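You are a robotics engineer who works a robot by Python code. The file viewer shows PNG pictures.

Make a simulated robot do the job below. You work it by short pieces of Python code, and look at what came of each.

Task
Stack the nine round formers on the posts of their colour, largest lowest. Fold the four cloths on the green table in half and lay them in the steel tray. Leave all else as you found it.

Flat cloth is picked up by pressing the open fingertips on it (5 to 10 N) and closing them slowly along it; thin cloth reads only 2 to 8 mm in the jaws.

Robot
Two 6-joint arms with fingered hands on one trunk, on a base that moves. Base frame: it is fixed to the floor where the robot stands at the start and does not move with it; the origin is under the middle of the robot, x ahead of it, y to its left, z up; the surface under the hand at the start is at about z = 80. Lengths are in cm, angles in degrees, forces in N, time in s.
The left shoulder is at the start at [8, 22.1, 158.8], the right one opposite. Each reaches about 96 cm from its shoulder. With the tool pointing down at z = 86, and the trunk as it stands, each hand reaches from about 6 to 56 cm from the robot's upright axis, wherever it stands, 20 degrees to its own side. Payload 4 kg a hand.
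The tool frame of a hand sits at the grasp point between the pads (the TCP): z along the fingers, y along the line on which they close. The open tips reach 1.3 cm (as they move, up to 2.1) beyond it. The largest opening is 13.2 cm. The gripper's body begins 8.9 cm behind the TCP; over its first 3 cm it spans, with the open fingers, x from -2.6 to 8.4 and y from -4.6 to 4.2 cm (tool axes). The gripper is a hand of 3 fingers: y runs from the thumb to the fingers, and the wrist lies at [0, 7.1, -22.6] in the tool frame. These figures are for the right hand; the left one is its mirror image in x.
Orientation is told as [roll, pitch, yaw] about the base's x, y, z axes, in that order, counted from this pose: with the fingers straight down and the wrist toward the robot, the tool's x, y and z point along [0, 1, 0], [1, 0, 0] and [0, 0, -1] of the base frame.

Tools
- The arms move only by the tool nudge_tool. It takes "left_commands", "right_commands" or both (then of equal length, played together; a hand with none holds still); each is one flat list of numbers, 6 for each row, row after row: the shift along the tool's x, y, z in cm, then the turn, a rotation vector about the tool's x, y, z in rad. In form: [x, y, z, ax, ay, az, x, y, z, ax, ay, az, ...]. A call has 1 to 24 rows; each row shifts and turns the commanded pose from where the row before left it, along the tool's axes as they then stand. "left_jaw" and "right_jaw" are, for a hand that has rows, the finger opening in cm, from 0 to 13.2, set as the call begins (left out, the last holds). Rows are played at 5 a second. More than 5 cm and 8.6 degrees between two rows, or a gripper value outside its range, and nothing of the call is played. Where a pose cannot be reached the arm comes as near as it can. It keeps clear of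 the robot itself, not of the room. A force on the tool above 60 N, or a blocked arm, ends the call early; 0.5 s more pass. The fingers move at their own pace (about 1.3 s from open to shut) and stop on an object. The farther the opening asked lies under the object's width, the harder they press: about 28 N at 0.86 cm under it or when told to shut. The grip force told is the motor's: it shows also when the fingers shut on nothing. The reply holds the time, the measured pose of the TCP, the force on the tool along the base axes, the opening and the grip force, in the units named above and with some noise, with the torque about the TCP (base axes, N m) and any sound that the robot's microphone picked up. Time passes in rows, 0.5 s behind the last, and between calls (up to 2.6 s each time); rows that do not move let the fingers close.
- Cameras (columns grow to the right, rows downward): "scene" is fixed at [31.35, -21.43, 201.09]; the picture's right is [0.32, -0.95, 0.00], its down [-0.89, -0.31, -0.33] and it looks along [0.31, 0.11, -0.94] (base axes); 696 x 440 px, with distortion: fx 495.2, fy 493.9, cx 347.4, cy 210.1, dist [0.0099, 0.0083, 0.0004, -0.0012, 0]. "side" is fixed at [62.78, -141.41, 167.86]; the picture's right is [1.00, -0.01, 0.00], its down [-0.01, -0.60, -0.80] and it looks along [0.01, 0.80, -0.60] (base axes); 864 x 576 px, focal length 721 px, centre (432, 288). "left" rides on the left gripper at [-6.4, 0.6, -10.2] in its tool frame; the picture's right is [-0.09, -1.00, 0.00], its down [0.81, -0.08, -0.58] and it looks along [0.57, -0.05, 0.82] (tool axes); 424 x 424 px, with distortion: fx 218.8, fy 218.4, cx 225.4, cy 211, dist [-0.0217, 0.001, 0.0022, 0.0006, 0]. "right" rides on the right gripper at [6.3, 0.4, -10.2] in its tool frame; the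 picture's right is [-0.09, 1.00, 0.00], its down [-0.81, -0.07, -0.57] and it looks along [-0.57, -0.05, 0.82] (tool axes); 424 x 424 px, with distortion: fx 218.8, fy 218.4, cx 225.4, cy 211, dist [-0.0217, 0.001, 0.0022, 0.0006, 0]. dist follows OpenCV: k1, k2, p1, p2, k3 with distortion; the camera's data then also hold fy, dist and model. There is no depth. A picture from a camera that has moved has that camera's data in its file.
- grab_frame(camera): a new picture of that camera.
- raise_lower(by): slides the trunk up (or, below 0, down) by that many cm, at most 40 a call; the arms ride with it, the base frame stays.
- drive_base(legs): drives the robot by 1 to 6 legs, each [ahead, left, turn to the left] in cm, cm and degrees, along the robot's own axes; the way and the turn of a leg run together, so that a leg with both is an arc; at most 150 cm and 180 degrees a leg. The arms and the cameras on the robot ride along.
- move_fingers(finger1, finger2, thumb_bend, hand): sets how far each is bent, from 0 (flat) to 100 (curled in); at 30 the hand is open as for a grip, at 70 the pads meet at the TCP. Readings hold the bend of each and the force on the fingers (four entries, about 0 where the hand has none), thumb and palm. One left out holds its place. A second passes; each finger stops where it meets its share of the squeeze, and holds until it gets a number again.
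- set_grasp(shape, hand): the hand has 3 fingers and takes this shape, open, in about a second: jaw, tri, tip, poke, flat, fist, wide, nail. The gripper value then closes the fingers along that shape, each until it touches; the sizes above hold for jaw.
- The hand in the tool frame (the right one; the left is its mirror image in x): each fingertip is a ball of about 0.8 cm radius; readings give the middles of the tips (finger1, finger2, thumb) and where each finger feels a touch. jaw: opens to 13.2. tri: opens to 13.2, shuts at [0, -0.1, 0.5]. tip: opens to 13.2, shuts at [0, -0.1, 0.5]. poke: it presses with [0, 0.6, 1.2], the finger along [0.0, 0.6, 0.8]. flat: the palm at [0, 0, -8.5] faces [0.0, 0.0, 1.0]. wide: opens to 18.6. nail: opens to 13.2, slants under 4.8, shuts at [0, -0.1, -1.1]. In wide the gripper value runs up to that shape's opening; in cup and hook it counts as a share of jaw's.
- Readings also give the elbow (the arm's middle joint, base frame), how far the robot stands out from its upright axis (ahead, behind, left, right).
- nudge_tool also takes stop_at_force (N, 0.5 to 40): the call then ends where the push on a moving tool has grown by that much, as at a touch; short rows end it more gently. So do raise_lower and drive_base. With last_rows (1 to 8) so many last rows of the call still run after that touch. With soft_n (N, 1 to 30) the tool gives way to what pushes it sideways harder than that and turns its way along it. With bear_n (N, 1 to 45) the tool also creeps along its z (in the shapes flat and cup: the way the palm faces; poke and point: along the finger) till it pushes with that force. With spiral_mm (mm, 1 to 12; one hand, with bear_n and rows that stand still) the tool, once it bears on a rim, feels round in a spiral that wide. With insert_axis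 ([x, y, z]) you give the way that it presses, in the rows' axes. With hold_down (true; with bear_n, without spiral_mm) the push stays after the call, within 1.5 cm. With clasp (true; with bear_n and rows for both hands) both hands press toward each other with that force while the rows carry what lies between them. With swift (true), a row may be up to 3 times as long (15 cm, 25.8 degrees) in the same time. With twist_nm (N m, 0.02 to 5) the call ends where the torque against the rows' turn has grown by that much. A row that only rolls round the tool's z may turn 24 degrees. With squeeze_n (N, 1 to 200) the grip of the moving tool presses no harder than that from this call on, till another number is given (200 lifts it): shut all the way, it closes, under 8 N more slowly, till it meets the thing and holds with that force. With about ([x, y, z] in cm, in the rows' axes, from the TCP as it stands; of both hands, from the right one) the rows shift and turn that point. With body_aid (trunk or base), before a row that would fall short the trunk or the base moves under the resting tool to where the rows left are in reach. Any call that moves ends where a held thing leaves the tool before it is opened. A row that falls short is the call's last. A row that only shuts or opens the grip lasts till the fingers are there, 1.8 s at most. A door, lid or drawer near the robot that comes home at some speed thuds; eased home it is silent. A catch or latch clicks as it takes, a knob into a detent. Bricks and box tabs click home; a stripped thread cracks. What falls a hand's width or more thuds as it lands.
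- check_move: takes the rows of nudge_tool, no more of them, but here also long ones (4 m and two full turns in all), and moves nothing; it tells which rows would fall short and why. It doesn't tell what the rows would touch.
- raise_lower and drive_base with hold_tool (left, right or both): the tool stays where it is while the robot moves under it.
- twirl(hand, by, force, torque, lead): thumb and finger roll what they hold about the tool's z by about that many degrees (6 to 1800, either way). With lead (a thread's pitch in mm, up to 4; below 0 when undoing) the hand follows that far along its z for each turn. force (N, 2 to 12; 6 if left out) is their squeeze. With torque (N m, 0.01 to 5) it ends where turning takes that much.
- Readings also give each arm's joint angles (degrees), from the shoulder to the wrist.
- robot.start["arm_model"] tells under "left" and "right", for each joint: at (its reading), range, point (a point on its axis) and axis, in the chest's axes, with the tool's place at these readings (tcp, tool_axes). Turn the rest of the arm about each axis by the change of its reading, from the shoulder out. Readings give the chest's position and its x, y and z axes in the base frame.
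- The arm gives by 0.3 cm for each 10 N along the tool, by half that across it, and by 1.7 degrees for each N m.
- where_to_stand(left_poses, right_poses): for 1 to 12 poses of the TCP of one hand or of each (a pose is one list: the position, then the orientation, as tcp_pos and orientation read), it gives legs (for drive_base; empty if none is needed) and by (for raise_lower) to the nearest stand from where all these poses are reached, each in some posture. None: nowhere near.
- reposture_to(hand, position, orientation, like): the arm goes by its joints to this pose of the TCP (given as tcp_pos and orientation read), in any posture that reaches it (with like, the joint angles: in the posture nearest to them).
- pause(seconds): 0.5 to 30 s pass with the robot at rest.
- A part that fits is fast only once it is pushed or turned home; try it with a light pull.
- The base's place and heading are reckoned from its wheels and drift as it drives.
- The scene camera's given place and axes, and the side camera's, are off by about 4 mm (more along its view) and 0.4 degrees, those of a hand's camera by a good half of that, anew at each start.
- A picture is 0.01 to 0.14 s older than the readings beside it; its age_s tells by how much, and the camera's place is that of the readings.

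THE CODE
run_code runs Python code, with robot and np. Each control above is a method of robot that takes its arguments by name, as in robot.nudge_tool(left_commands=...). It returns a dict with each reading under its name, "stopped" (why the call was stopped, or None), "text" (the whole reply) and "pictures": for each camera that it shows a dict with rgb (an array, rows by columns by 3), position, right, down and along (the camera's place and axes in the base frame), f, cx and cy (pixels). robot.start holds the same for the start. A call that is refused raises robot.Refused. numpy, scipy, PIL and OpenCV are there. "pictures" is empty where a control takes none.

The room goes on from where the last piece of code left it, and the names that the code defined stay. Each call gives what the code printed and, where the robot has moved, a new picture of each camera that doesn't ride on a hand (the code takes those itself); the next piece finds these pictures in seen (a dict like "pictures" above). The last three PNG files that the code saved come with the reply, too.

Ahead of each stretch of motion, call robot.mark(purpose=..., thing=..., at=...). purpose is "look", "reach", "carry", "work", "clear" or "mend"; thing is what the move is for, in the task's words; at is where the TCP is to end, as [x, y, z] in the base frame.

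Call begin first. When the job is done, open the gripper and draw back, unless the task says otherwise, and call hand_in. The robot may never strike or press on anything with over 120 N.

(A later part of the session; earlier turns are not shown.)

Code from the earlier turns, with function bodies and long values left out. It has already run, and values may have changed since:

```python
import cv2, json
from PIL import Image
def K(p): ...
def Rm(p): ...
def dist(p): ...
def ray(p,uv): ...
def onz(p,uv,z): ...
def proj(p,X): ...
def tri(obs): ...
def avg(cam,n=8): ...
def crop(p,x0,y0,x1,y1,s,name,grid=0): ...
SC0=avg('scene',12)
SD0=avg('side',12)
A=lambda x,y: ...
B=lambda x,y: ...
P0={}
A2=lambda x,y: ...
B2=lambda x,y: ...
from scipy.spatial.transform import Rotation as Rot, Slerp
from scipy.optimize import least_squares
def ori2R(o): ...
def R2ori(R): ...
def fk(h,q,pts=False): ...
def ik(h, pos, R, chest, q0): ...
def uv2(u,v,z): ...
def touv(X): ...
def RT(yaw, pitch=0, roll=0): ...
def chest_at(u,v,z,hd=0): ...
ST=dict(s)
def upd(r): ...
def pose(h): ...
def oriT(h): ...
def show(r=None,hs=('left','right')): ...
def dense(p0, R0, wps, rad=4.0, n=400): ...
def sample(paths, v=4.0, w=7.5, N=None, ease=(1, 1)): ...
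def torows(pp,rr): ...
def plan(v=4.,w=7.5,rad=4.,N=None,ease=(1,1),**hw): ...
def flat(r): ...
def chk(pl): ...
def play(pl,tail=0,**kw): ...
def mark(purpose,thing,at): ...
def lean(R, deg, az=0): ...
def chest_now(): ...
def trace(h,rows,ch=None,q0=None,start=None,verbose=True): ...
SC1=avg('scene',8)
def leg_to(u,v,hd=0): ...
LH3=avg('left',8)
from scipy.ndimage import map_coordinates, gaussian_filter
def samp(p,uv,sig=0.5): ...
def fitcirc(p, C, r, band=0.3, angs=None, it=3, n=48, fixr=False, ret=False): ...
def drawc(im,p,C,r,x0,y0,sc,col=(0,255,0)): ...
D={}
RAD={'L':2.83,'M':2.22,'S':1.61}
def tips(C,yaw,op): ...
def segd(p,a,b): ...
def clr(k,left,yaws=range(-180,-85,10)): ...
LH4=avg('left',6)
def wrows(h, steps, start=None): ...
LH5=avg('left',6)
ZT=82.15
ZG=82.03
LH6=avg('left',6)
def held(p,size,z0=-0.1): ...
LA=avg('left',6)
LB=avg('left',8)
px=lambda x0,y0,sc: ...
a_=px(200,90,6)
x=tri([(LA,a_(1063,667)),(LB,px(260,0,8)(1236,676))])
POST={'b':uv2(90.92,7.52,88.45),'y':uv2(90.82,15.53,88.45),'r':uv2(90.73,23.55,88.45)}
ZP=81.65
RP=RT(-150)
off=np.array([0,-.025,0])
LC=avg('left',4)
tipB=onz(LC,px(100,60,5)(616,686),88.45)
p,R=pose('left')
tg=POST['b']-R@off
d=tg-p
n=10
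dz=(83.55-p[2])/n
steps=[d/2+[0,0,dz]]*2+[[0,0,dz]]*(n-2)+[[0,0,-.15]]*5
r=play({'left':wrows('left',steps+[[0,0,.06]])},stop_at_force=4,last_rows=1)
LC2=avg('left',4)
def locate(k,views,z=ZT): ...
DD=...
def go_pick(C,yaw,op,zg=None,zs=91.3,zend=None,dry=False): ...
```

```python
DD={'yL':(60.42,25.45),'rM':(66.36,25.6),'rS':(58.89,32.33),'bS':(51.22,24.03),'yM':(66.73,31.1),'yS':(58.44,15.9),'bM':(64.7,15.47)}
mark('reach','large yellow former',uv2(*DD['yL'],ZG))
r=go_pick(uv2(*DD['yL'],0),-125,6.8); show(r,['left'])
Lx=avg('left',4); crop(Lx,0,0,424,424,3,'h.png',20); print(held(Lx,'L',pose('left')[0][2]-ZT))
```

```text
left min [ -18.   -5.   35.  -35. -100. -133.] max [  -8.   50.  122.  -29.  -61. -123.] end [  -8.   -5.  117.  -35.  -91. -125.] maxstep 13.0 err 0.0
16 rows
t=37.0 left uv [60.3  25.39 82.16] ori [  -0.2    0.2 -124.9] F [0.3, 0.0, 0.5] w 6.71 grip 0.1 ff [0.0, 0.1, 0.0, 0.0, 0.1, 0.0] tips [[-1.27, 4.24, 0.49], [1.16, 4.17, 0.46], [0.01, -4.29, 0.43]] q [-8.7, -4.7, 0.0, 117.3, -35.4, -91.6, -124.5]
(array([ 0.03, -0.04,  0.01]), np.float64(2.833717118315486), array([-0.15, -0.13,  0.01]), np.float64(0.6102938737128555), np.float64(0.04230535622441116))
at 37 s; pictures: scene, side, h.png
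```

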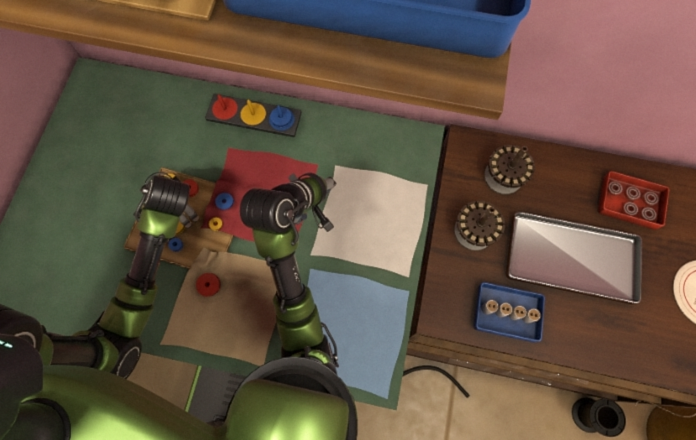

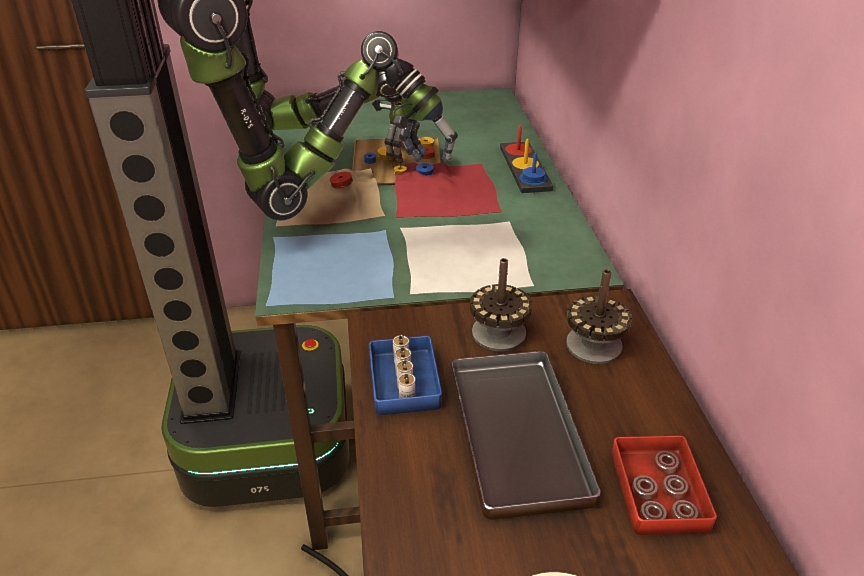

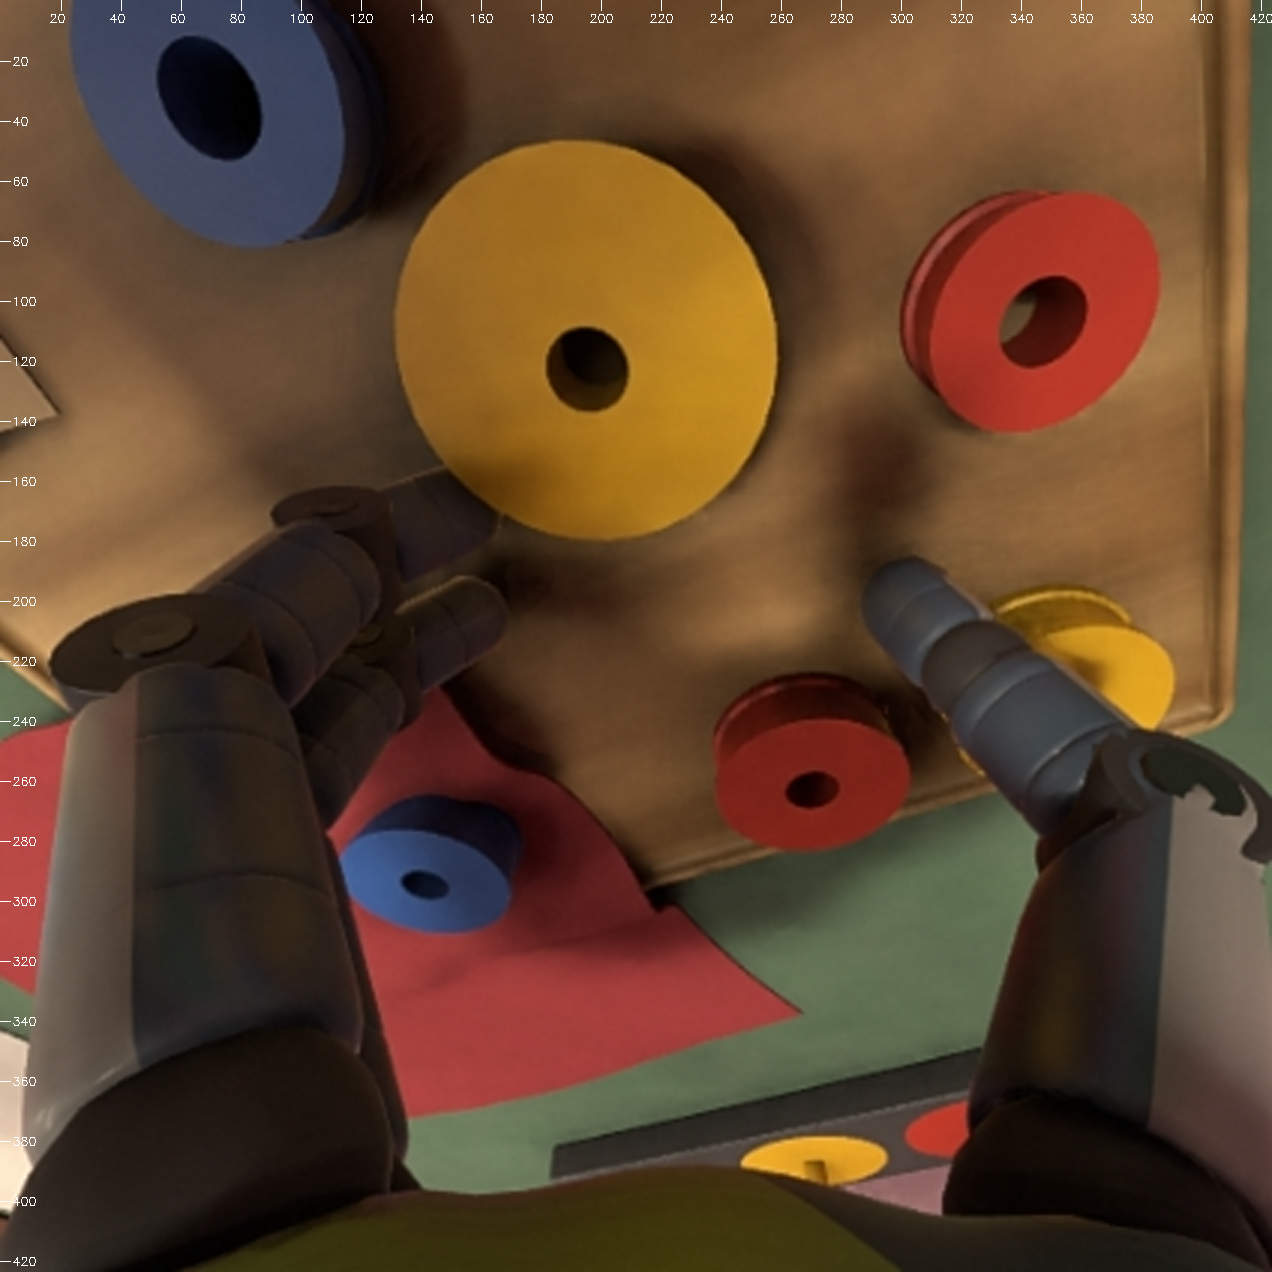

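```python
print(r['text'])
for k,uv in {'yL':(195.5,122.5),'bS':(69,32),'rS':(347.5,106.5),'rM':(270.5,262.5),'bM':(141.5,294.5)}.items():
    c,rr,e=fitcirc(Lx,onz(Lx,uv,ZT),RAD[k[1]],.3); h,rh,_=fitcirc(Lx,onz(Lx,uv,ZT),.6,.2); print(k,touv(c),round(rr,2),round(e,3),touv(h),DD[k],pose('left')[1].T@(c-pose('left')[0]))
c,rr,e=fitcirc(Lx,uv2(*DD['yM'],ZT),RAD['M'],.3,fixr=True); print('yM',touv(c))
S2=avg('scene',6); S3=avg('side',6)
Image.fromarray(np.hstack([crop(SC1,110,80,310,280,4,None),crop(S2,110,80,310,280,4,None)])).save('a.png')
crop(S3,330,90,570,210,6,'b.png')
```

```text
time_s: 37.0
left_tcp_pos: [56.93, 32.25, 82.16]
left_orientation: [-0.2, 0.2, -118.2]
left_force: [0.3, 0.0, 0.5]
left_wrist_torque: [-0.02, 0.07, 0.02]
left_width: 6.71
left_finger_force: 0.1
left_shape: jaw
left_bend: [50.0, 50.0, 50.0]
left_finger forces: [0.0, 0.1, 0.0, 0.0, 0.1, 0.0]
left_fingertips: [[-1.27, 4.24, 0.49], [1.16, 4.17, 0.46], [0.01, -4.29, 0.43]]
left_joint angles: [-8.7, -4.7, 0.0, 117.3, -35.4, -91.6, -124.5]
left_elbow: [20.4, 26.7, 95.1]
right_tcp_pos: [64.15, -1.49, 98.03]
right_orientation: [-8.5, 8.3, 148.2]
right_force: [-1.2, -2.8, 0.7]
right_wrist_torque: [0.33, -0.32, 0.21]
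right_width: 5.02
right_finger_force: 0.0
right_shape: jaw
right_bend: [55.0, 55.0, 55.0]
right_finger forces: [0.0, 0.0, 0.0, 0.0, 0.1, 0.1]
right_fingertips: [[1.29, 3.35, 0.45], [-1.21, 3.22, 0.5], [-0.03, -3.44, 0.4]]
right_joint angles: [-25.5, 6.6, 0.0, 132.0, -39.7, -102.2, -134.8]
right_elbow: [32.1, -12.7, 96.0]
left joints allow a turn about the tool's z of: [40.0, -40.0]
trunk travel left (down, up): [-58.1, 25.9]
robot x, y, heading: [14.03, 3.89, 7.4]
stands out: [54.0, 29.0, 30.0, 32.0]
chest position: [14.78, 3.89, 132.79]
chest axes: [[0.9921, 0.1252, -0.0017], [-0.1252, 0.9921, -0.0003], [0.0016, 0.0005, 1.0]]
yL [56.23 26.21 82.15] 2.81 0.006 [56.22 26.2  82.15] (60.42, 25.45) [-3.81  1.66  0.02]
bS [51.2  23.98 82.15] 1.61 0.001 [51.2  23.97 82.15] (51.22, 24.03) [-6.66  6.37  0.01]
rS [58.89 32.29 82.15] 1.6 0.005 [58.9  32.3  82.15] (58.89, 32.33) [-5.11 -4.86  0.04]
rM [66.39 25.53 82.15] 2.2 0.014 [66.4  25.53 82.15] (66.36, 25.6) [ 4.92 -3.6   0.01]
bM [64.79 15.37 82.15] 2.19 0.036 [64.75 15.35 82.15] (64.7, 15.47) [ 9.41  5.65 -0.04]
yM [66.81 31.   82.15]
at 37 s; pictures: a.png, b.png
```

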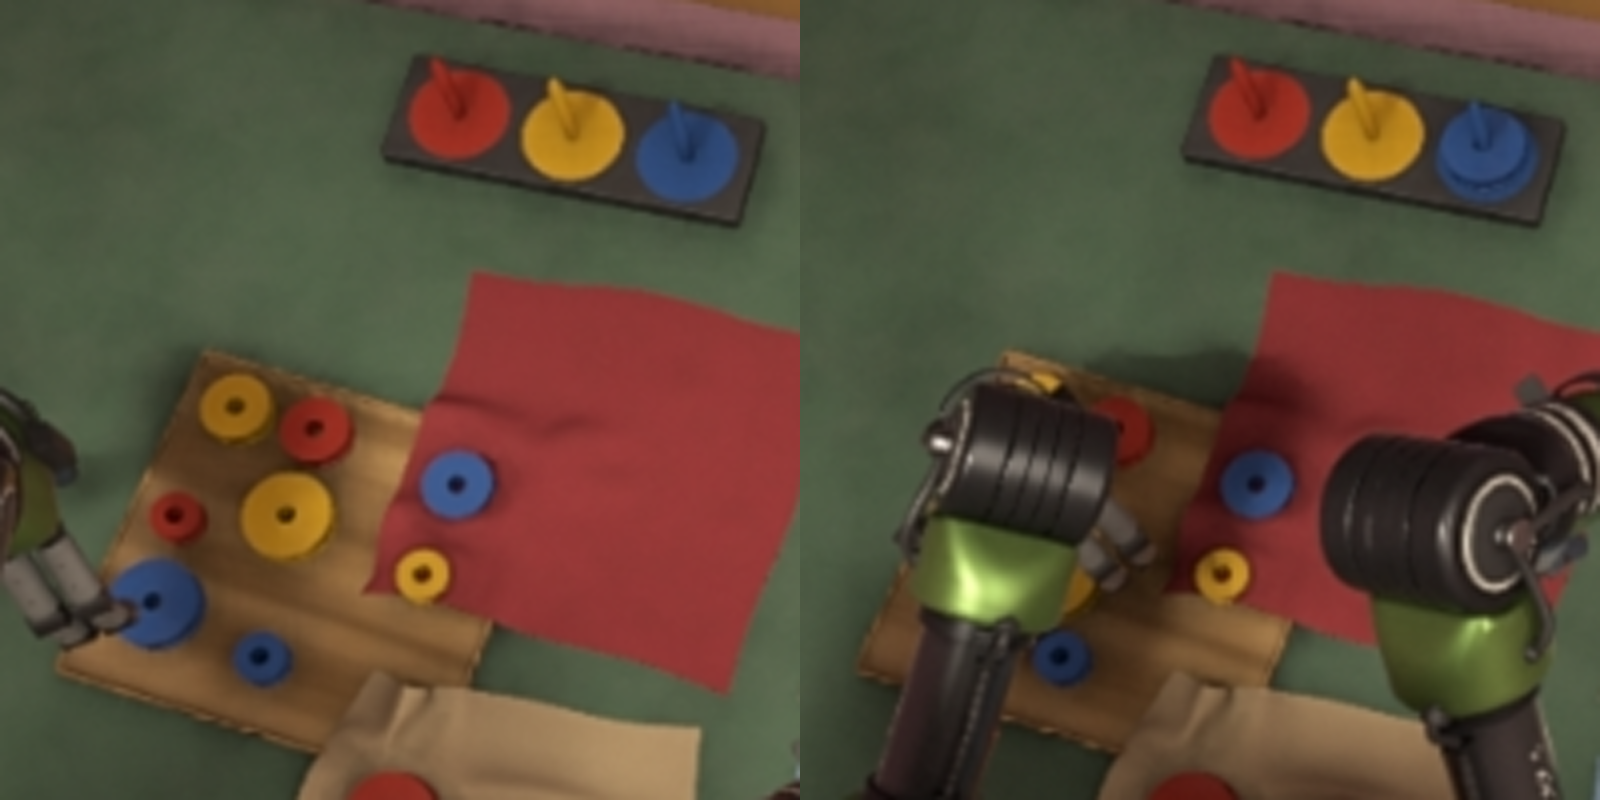

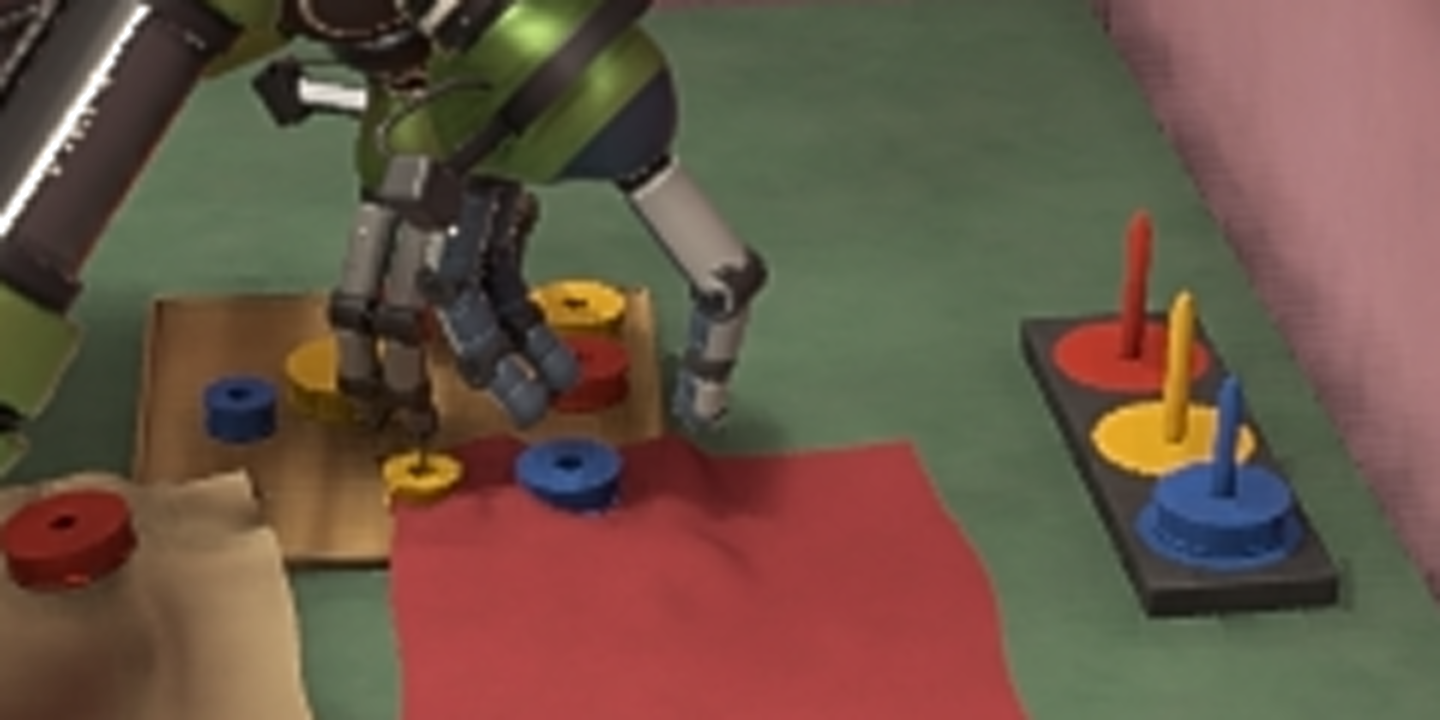

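```python
DD.update({'yL':(56.23,26.21),'bS':(51.2,23.98),'rS':(58.89,32.3),'rM':(66.38,25.56),'yM':(66.77,31.05)})
def descend(tg,zg,h='left',f=4,fast=.5,slowlen=.45):
    p,R=pose(h); d=np.array([tg[0]-p[0],tg[1]-p[1],0]); L=p[2]-zg; n=max(2,int(np.ceil((L-slowlen)/fast)))
    dz=-(L-slowlen)/n
    steps=[d*.6+[0,0,dz],d*.4+[0,0,dz]]+[[0,0,dz]]*(n-2)+[[0,0,-slowlen*.6],[0,0,-slowlen*.4]]
    return play({h:wrows(h,steps)},stop_at_force=f)
p,R=pose('left'); Rg=RT(-92); g=uv2(*DD['yL'],ZG)-Rg@np.array([0,-.04,0])
mark('mend','large yellow former',g)
pl=plan(v=2,w=7,left=[(p+[0,0,2.7],R,1.0),(g+[0,0,2.6],Rg)]); Q,E=trace('left',pl['left'])
if max(E)<.05:
    r=play(pl); show(r,['left'])
    Lx=avg('left',4); crop(Lx,60,60,400,300,4,'h.png',20); print(held(Lx,'L',pose('left')[0][2]-ZT))
```

```text
left min [  -9.   -4.  118.  -44. -114. -127.] max [  -8.   -3.  120.  -35.  -92. -103.] end [  -9.   -4.  120.  -44. -114. -103.] maxstep 5.0 err 0.0
t=38.9 left uv [56.26 26.07 84.62] ori [  0.    0.  -92.1] F [0.9, 0.1, 1.7] w 6.71 grip 0.1 ff [0.0, 0.0, 0.0, 0.0, 0.0, 0.1] tips [[-1.27, 4.24, 0.49], [1.16, 4.17, 0.46], [0.01, -4.29, 0.43]] q [-9.6, -3.8, 0.0, 120.8, -44.6, -114.5, -103.2]
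(array([-0.13, -0.17,  2.47]), np.float64(2.792050481520732), array([-0.11, -0.16,  2.47]), np.float64(0.6059805226787037), np.float64(0.007382074210708975))
at 39 s; pictures: scene, side, h.png
```

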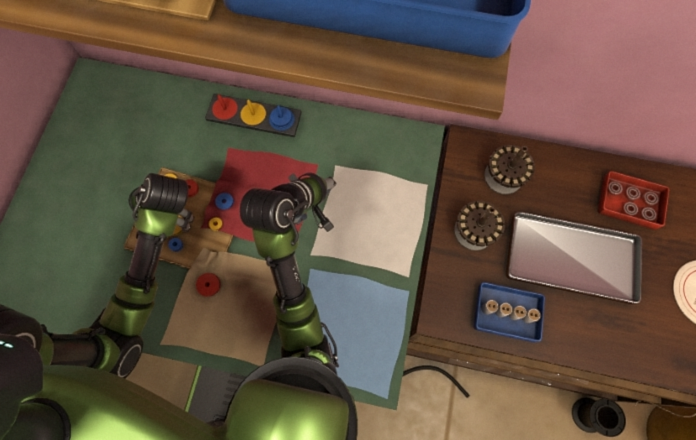

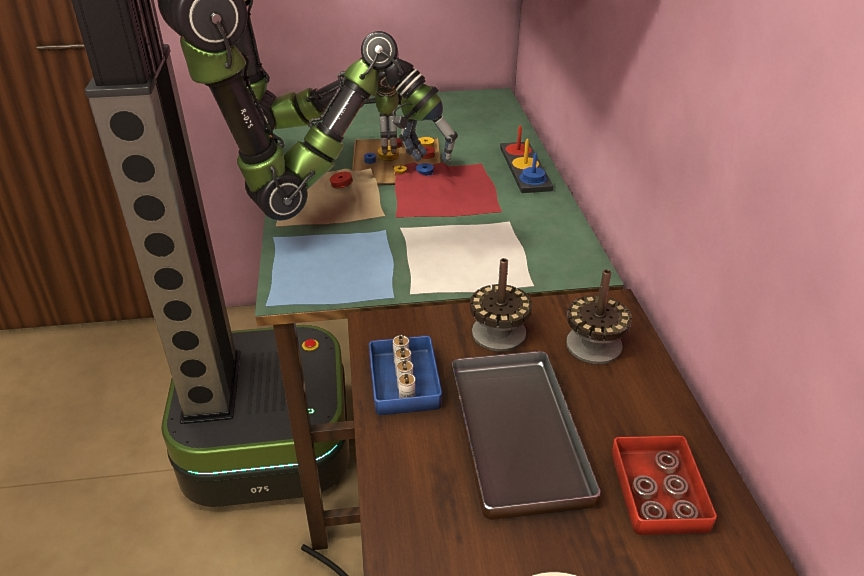

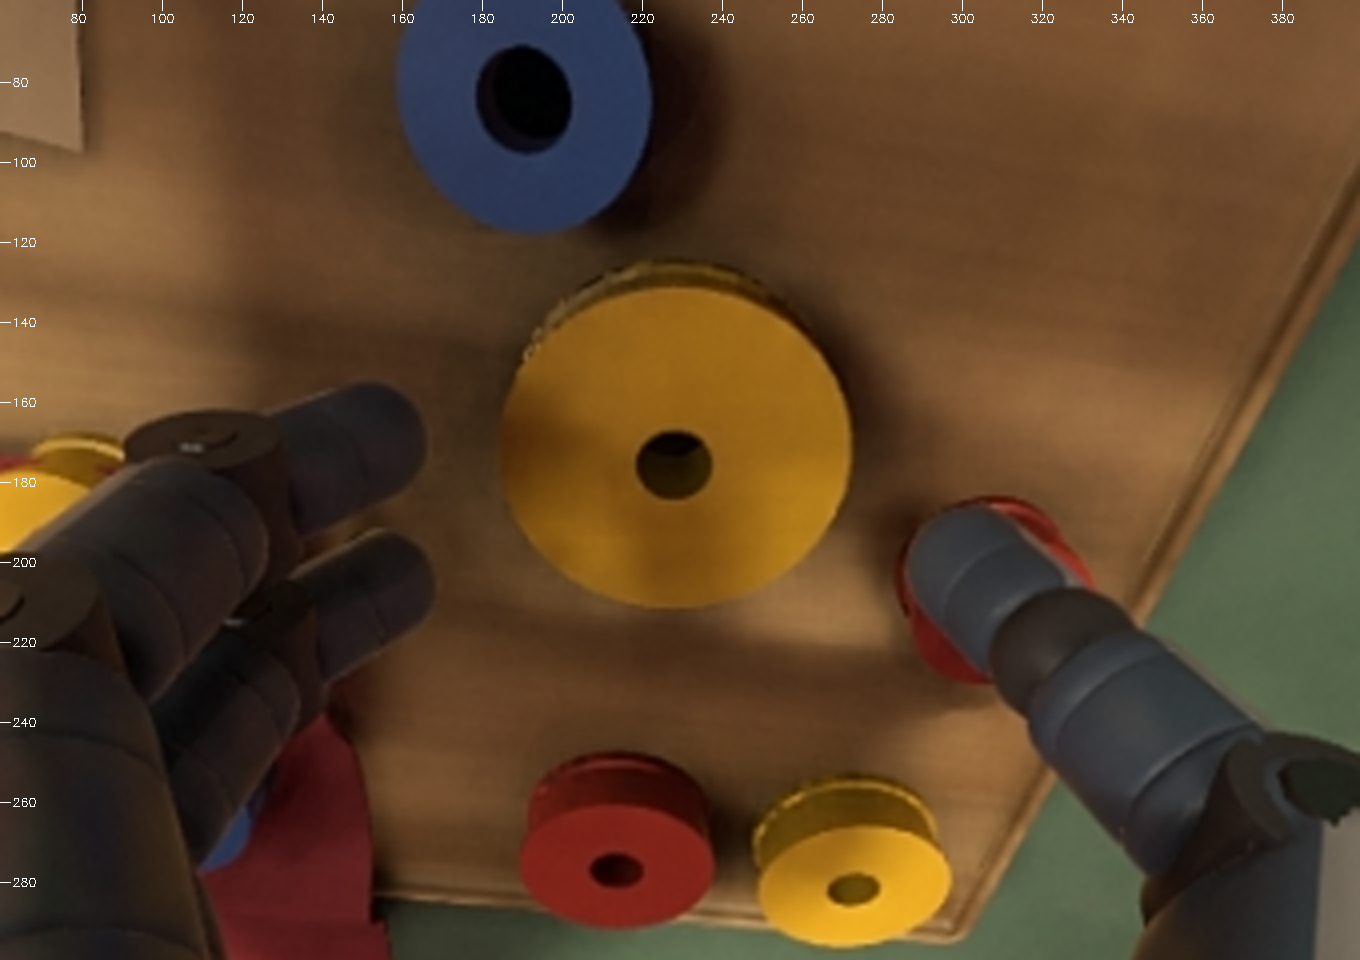

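```python
def sample(paths,v=4.,w=7.5,N=None,ease=(1,1),acc=1.0):
    # time law with limits on speed, turn rate and acceleration (units: rows)
    n=len(paths[0][0]); vm=np.full(n-1,1e9); ds=np.zeros(n-1)
    for pos,rot in paths:
        d=np.linalg.norm(np.diff(pos,axis=0),axis=1); a=np.degrees((rot[:-1].inv()*rot[1:]).magnitude())
        ds=np.maximum(ds,np.maximum(d,a*v/w))
    ds+=1e-9; vm[:]=v
    for pos,rot in paths:
        t=np.diff(pos,axis=0)/ds[:,None]; k=np.linalg.norm(np.diff(t,axis=0),axis=1)/(.5*(ds[1:]+ds[:-1]))
        k=gaussian_filter(np.r_[k,0],3); vm=np.minimum(vm,np.maximum(np.sqrt(acc/(k+1e-9)),.9))
    vv=np.r_[vm[0],np.minimum(vm[1:],vm[:-1]),vm[-1]]
    if ease[0]: vv[0]=.3
    if ease[1]: vv[-1]=.1
    for i in range(n-1): vv[i+1]=min(vv[i+1],np.sqrt(vv[i]**2+2*acc*ds[i]))
    for i in range(n-2,-1,-1): vv[i]=min(vv[i],np.sqrt(vv[i+1]**2+2*acc*.8*ds[i]))
    T=np.r_[0,np.cumsum(2*ds/(vv[1:]+vv[:-1]))]; N=N or int(np.ceil(T[-1]))
    idx=np.interp(np.linspace(0,T[-1],N+1),T,np.arange(n)); out=[]
    for pos,rot in paths:
        pp=np.stack([np.interp(idx,np.arange(n),pos[:,k]) for k in range(3)],1)
        out.append((pp,Slerp(np.arange(n),rot)(np.clip(idx,0,n-1)).as_matrix()))
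    return out
def plan(v=3.5,w=7.5,rad=4.,N=None,ease=(1,1),acc=1.0,**hw):
    hs=list(hw); sm=sample([dense(*pose(h),hw[h],rad) for h in hs],v,w,N,ease,acc)
    return {h:torows(*x) for h,x in zip(hs,sm)}
def close_on(sq=12):
    return play({'left':np.zeros((2,6))},left_jaw=0,squeeze_n=sq)
def carry(col,size,lift=4.0,off=None,RPl=None,mid=None,dry=False):
    p,R=pose('left'); RPl=RP if RPl is None else RPl; tg=POST[col]-RPl@(np.array([0,-.03,0]) if off is None else off)
    hov=np.array([tg[0],tg[1],90.7]); d=hov-p; d[2]=0; d/=np.linalg.norm(d)
    wps=[(p+[0,0,lift],mid,2.2),(hov-d*11+[0,0,1.8],RPl,6),(hov+[0,0,1.3],RPl,1.2),(hov,RPl)]
    pl=plan(left=wps); Q,E=trace('left',pl['left']); print(len(pl['left']),'rows')
    if dry or max(E)>.05: return None
    return play(pl)
def insert(col,size,level,z0=-.14):
    Lp=avg('left',3); c,rr,h,rh,e=held(Lp,size,z0); print('held',c,round(rr,3),h,round(e,3))
    # height of the former in the hand from its apparent size
    cam=pose('left')[1].T@(Lp['position']-pose('left')[0]); k=R0S[size]/rr; c=cam+(c-cam)*k; print('scaled',c)
    assert abs(c[0])<.5 and abs(c[1])<.5 and abs(c[2]-z0)<.35 and e<.03
    p,R=pose('left'); tg=POST[col]-R@np.array([c[0],c[1],0]); d=tg-p; d[2]=0; print('corr',d)
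    zf=ZP+1.6*level+1.6+c[2]-0.0
    steps=[d*.7+[0,0,-.3],d*.3+[0,0,-.35]]+[[0,0,-.4]]*3; z=p[2]-1.85
    n=int(np.ceil((z-zf-.25)/.5)); steps+=[[0,0,-(z-zf-.25)/n]]*n+[[0,0,-.15],[0,0,-.12]]
    r=play({'left':wrows('left',steps)},stop_at_force=5); show(r,['left']); print('aim z',round(zf,2))
    return r
R0S={'L':2.80,'M':2.20,'S':1.60}
P,R=pose('left'); c=P+R@held(Lx,'L',P[2]-ZT)[0]
r=descend(c-R@np.array([0,-.04,0]),ZG); show(r,['left'])
if not r['stopped']:
    r=close_on(); show(r,['left'])
    Lx=avg('left',3); print(held(Lx,'L',pose('left')[0][2]-ZT))
    if 4.5<ST['left_width']<5.2:
        mark('carry','large yellow former',[*POST['y'][:2],83.1])
        r=carry('y','L',mid=RT(-102)); show(r,['left'])
Lx=avg('left',3); crop(Lx,60,60,400,300,4,'h.png',20)
```

```text
t=40.7 left uv [56.07 26.24 82.05] ori [ -0.1   0.  -92.2] F [-0.3, 0.4, 0.5] w 6.71 grip 0.1 ff [0.0, 0.0, 0.0, 0.0, 0.1, 0.0] tips [[-1.27, 4.24, 0.49], [1.16, 4.17, 0.46], [0.01, -4.29, 0.43]] q [-9.3, -5.4, 0.0, 117.9, -43.2, -111.2, -100.1]
t=42.2 left uv [56.06 26.24 82.03] ori [ -0.1   0.  -92.2] F [-0.3, 0.2, 0.4] w 4.89 grip 11.7 ff [5.4, 5.2, 0.0, 0.0, 10.6, 0.0] tips [[-1.25, 3.35, 0.51], [1.22, 3.17, 0.52], [-0.01, -3.19, 0.39]] q [-9.3, -5.4, 0.0, 117.9, -43.2, -111.2, -100.1]
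(array([ 0.12,  0.04, -0.12]), np.float64(2.8046545762680704), array([ 0.12,  0.05, -0.12]), np.float64(0.6082953149254975), np.float64(0.008229477464222493))
left min [ -12.   -5.   59.  -43. -111. -146.] max [  -9.   45.  123.  -24.  -73. -102.] end [ -12.   45.   59.  -26.  -73. -138.] maxstep 8.0 err 0.0
18 rows
t=46.3 left uv [90.94 15.65 90.74] ori [   0.     0.1 -149.6] F [-1.0, -0.5, -1.9] w 4.89 grip 12.5 ff [5.5, 5.3, 0.0, 0.0, 10.6, 0.1] tips [[-1.25, 3.35, 0.51], [1.22, 3.17, 0.52], [-0.01, -3.19, 0.39]] q [-11.7, 44.2, 0.0, 60.3, -26.5, -73.9, -138.0]
at 46 s; pictures: scene, side, h.png
```

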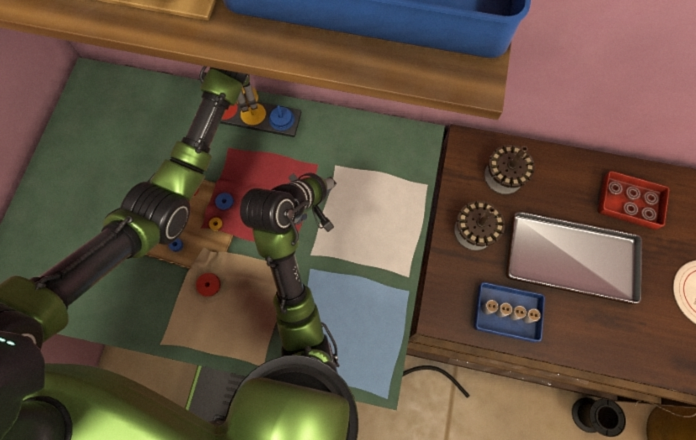

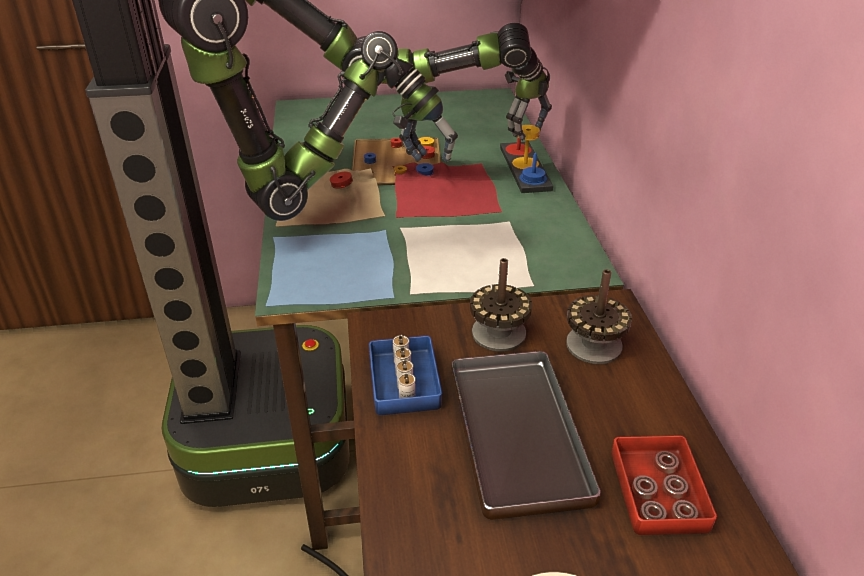

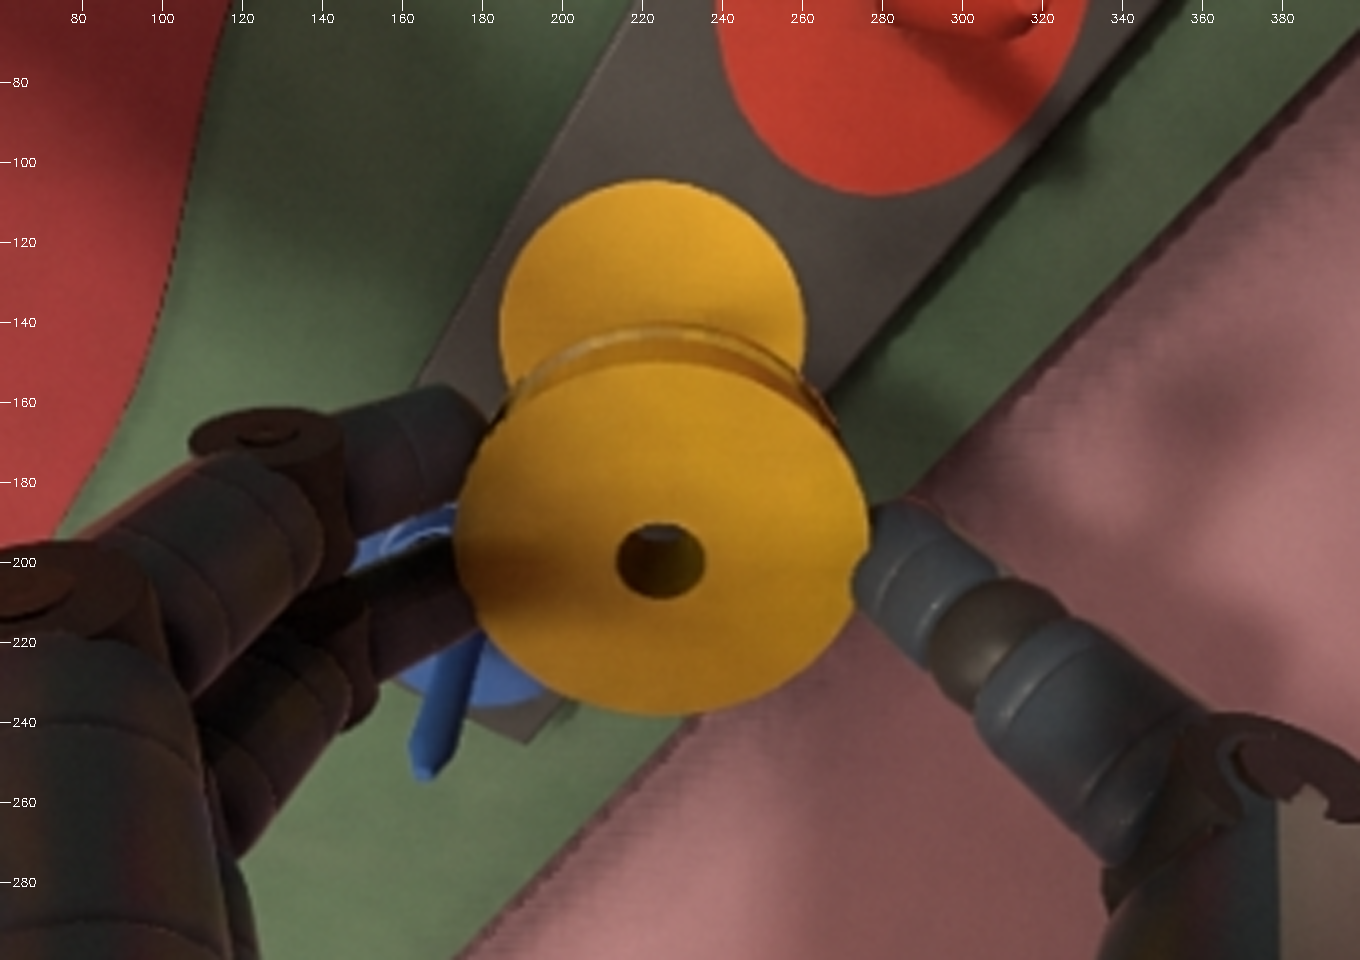

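```python
def padfit(p,col):
    R=pose('left')[1]; a0=np.degrees(np.arctan2(-R[1,0],-R[0,0]))
    return fitcirc(p,[*POST[col][:2],ZP],3.405,.4,angs=np.linspace(a0-95,a0+95,40),fixr=True)
c,_,e=padfit(Lx,'y'); print('pad',touv(c),e,touv(POST['y']))
c,_,e=fitcirc(Lx,[*POST['r'][:2],ZP],3.405,.4); print('padR',touv(c),_,e,touv(POST['r']))
print('tipB',touv(onz(Lx,px(60,60,4)(424,774),88.45)),touv(POST['b']))
POST['y'][:2]=(POST['y'][:2]+padfit(Lx,'y')[0][:2])/2
r=insert('y','L',0,-.12)
Lx=avg('left',3); crop(Lx,60,60,400,300,4,'h.png',20)
```

```text
pad [90.84 15.49 81.65] 0.009195035792080593 [90.82 15.53 88.45]
padR [90.77 23.5  81.65] 3.4088264899909113 0.008678479464096611 [90.73 23.55 88.45]
tipB [90.91  7.54 88.45] [90.9   7.51 88.45]
held [-0.02 -0.04 -0.12] 2.803 [-0.02 -0.02 -0.12] 0.008
scaled [-0.02 -0.03 -0.13]
corr [-0.1  -0.19  0.  ]
t=50.4 left uv [90.85 15.44 83.12] ori [   0.     0.1 -149.6] F [-0.2, 0.2, 0.3] w 4.89 grip 11.5 ff [5.4, 5.2, 0.0, 0.1, 10.6, 0.0] tips [[-1.25, 3.35, 0.51], [1.22, 3.17, 0.52], [-0.01, -3.19, 0.39]] q [-11.9, 43.6, 0.0, 48.8, -28.8, -63.2, -131.8]
aim z 83.12
at 50 s; pictures: scene, side, h.png
```

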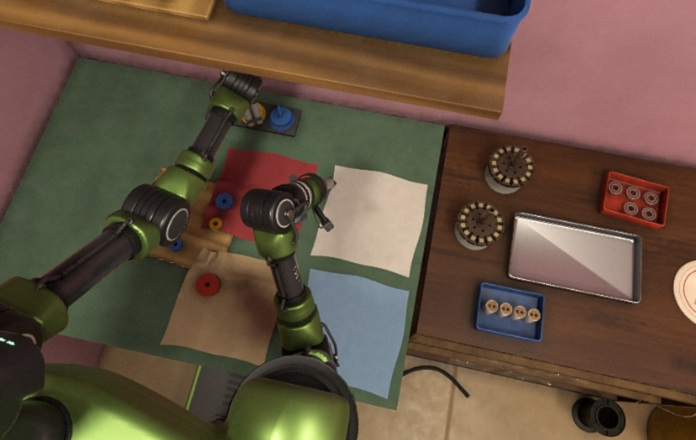

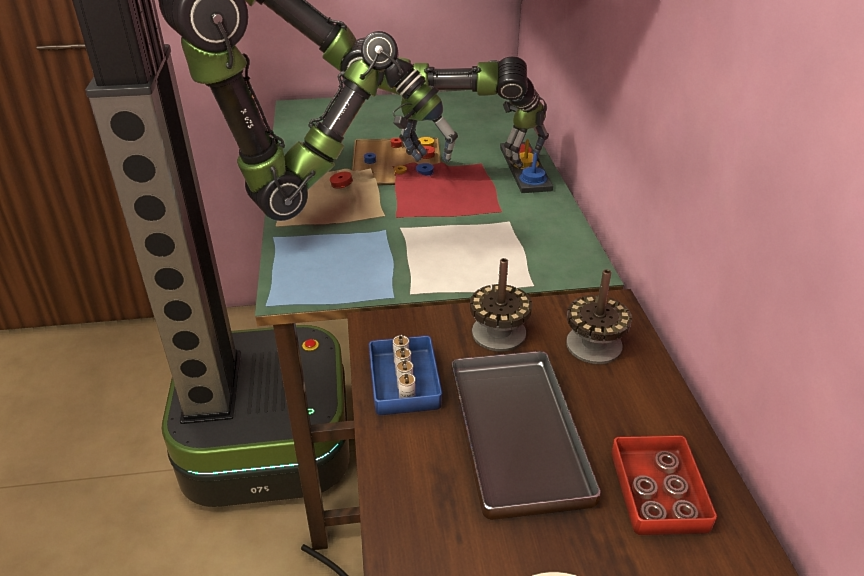

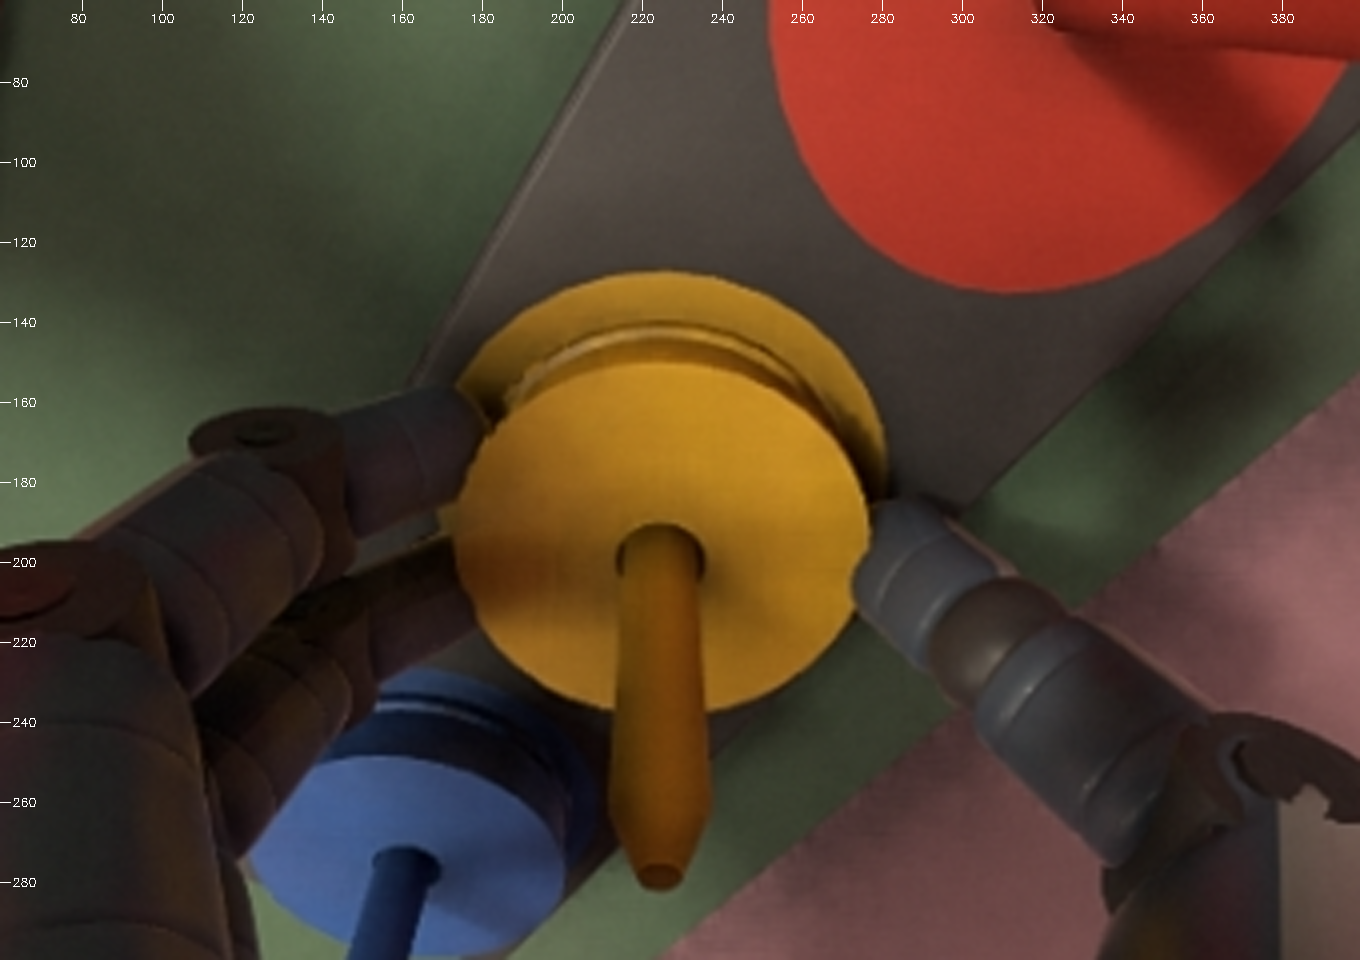

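```python
POST['r'][:2]=uv2(90.76,23.52,0)[:2]
def go_hover(C,Rg,op,zh=85.0,dry=False,zup=92.8,wait=2):
    p,R=pose('left'); g=np.array([C[0],C[1],zh])-Rg@np.array([0,-.04,0]); d=g-p; d[2]=0; d/=np.linalg.norm(d)
    wps=[(np.array([p[0],p[1],zup]),R,2.2),(g+[0,0,3.5],Rg,3.0),(g,Rg)]
    pl=np.vstack([np.zeros((wait,6)),plan(left=wps)['left']])
    Q,E=trace('left',pl); print(len(pl),'rows')
    if dry: chk({'left':pl}); return
    if max(E)>.05: return None
    return play({'left':pl},left_jaw=op)
for y in(-140,-160,-175): go_hover(uv2(43.4,13.2,0),RT(y),7.0,zh=85.2,dry=True,wait=1)
```

```text
left min [ -46.  -23.   47.  -43. -110. -140.] max [ -12.   44.  141.  -26.  -62. -110.] end [ -46.  -23.  138.  -42. -106. -110.] maxstep 8.0 err 0.0
25 rows
25 rows: every row is in reach
left fingertips at the last pose, as now bent (base frame): [[38.3, 16.7, 85.1], [40.1, 15.1, 85.1], [43.6, 20.6, 85.2]]
left min [ -44.  -27.   47.  -35.  -98. -146.] max [ -12.   44.  144.  -25.  -62. -124.] end [ -44.  -27.  140.  -35.  -92. -124.] maxstep 8.0 err 0.0
25 rows
25 rows: every row is in reach
left fingertips at the last pose, as now bent (base frame): [[37.9, 17.9, 85.1], [39.1, 15.8, 85.1], [44.3, 19.7, 85.2]]
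left min [ -41.  -30.   47.  -29.  -92. -152.] max [ -12.   44.  145.  -22.  -62. -131.] end [ -41.  -30.  142.  -27.  -83. -138.] maxstep 9.0 err 0.0
25 rows
25 rows: every row is in reach
left fingertips at the last pose, as now bent (base frame): [[37.9, 18.8, 85.1], [38.5, 16.5, 85.1], [44.6, 18.9, 85.2]]
at 50 s; pictures: scene, side
```

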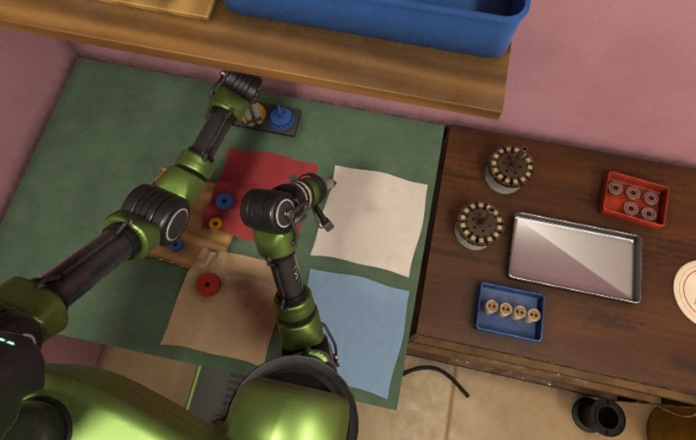

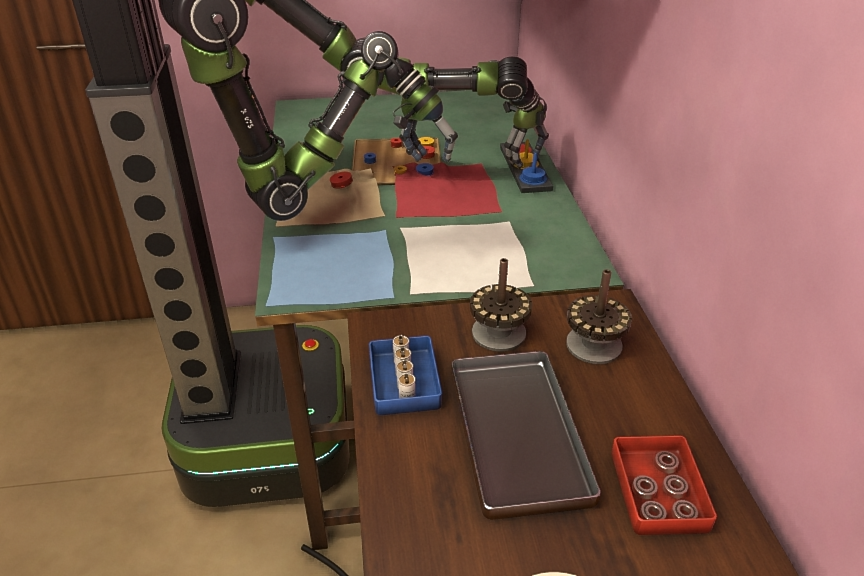

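```python
def fit3(views,C,nrm,r,band=.4,it=4,masks=None,free_off=True):
    C=np.array(C,float); nrm=np.array(nrm,float)
    def basis(n):
        n=n/np.linalg.norm(n); a=np.cross([0,1,0],n); a/=np.linalg.norm(a); return a,np.cross(n,a),n
    ang=np.linspace(0,2*np.pi,72,endpoint=False)
    for k in range(it):
        a,b,n=basis(nrm); e=np.outer(np.cos(ang),a)+np.outer(np.sin(ang),b); obs=[]
        for i,p in enumerate(views):
            ds=np.linspace(-band,band,41); W=C+e[:,None,:]*(r+ds)[None,:,None]; uv=proj(p,W.reshape(-1,3)).reshape(len(ang),len(ds),2)
            I=samp(p,uv); g=gaussian_filter(np.linalg.norm(np.gradient(I,axis=1),axis=2),(0,2)); j=g.argmax(1); ok=(j>0)&(j<40)
            q=uv[np.arange(len(ang)),j]; ok&=(q[:,0]>1)&(q[:,1]>1)&(q[:,0]<p['rgb'].shape[1]-2)&(q[:,1]<p['rgb'].shape[0]-2)
            if masks and masks[i] is not None: ok&=masks[i](q)
            obs.append((np.array(p['position']),ray(p,q[ok])))
        def f(x):
            n=np.array([x[3],x[4],1]); n/=np.linalg.norm(n); out=[]
            for o,d in obs:
                X=o+d*(((x[:3]-o)@n)/(d@n))[:,None]; out.append(np.linalg.norm(X-x[:3],axis=1)-r)
            return np.concatenate(out)
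        sol=least_squares(f,[*C,nrm[0]/nrm[2],nrm[1]/nrm[2]],loss='cauchy',f_scale=.04); C=sol.x[:3]; nrm=np.array([*sol.x[3:],1]); band=max(band*.7,.15)
    return C,nrm/np.linalg.norm(nrm),np.median(np.abs(sol.fun))
def draw3(im,p,C,n,r,x0,y0,sc):
    a=np.cross([0,1,0],n); a/=np.linalg.norm(a); b=np.cross(n,a); t=np.linspace(0,6.283,40)
    for q in proj(p,C+r*(np.outer(np.cos(t),a)+np.outer(np.sin(t),b))): cv2.circle(im,(int(round((q[0]-x0+.5)*sc)),int(round((q[1]-y0+.5)*sc))),1,(0,255,0),-1)
    return im
S3=avg('side',8)
C,n,e=fit3([SC0,SD0,S3],P0['rL'],[-.15,0,1],2.8,.5); print(touv(C),touv(n),e)
Image.fromarray(np.hstack([draw3(crop(S3,320,160,365,200,16,None),S3,C,n,2.8,320,160,16),draw3(crop(SC0,185,264,230,304,16,None),SC0,C,n,2.8,185,264,16)])).save('a.png')
```

```text
[43.62 13.11 81.69] [-0.19  0.01  0.98] 0.048926964745840795
at 50 s; pictures: a.png
```

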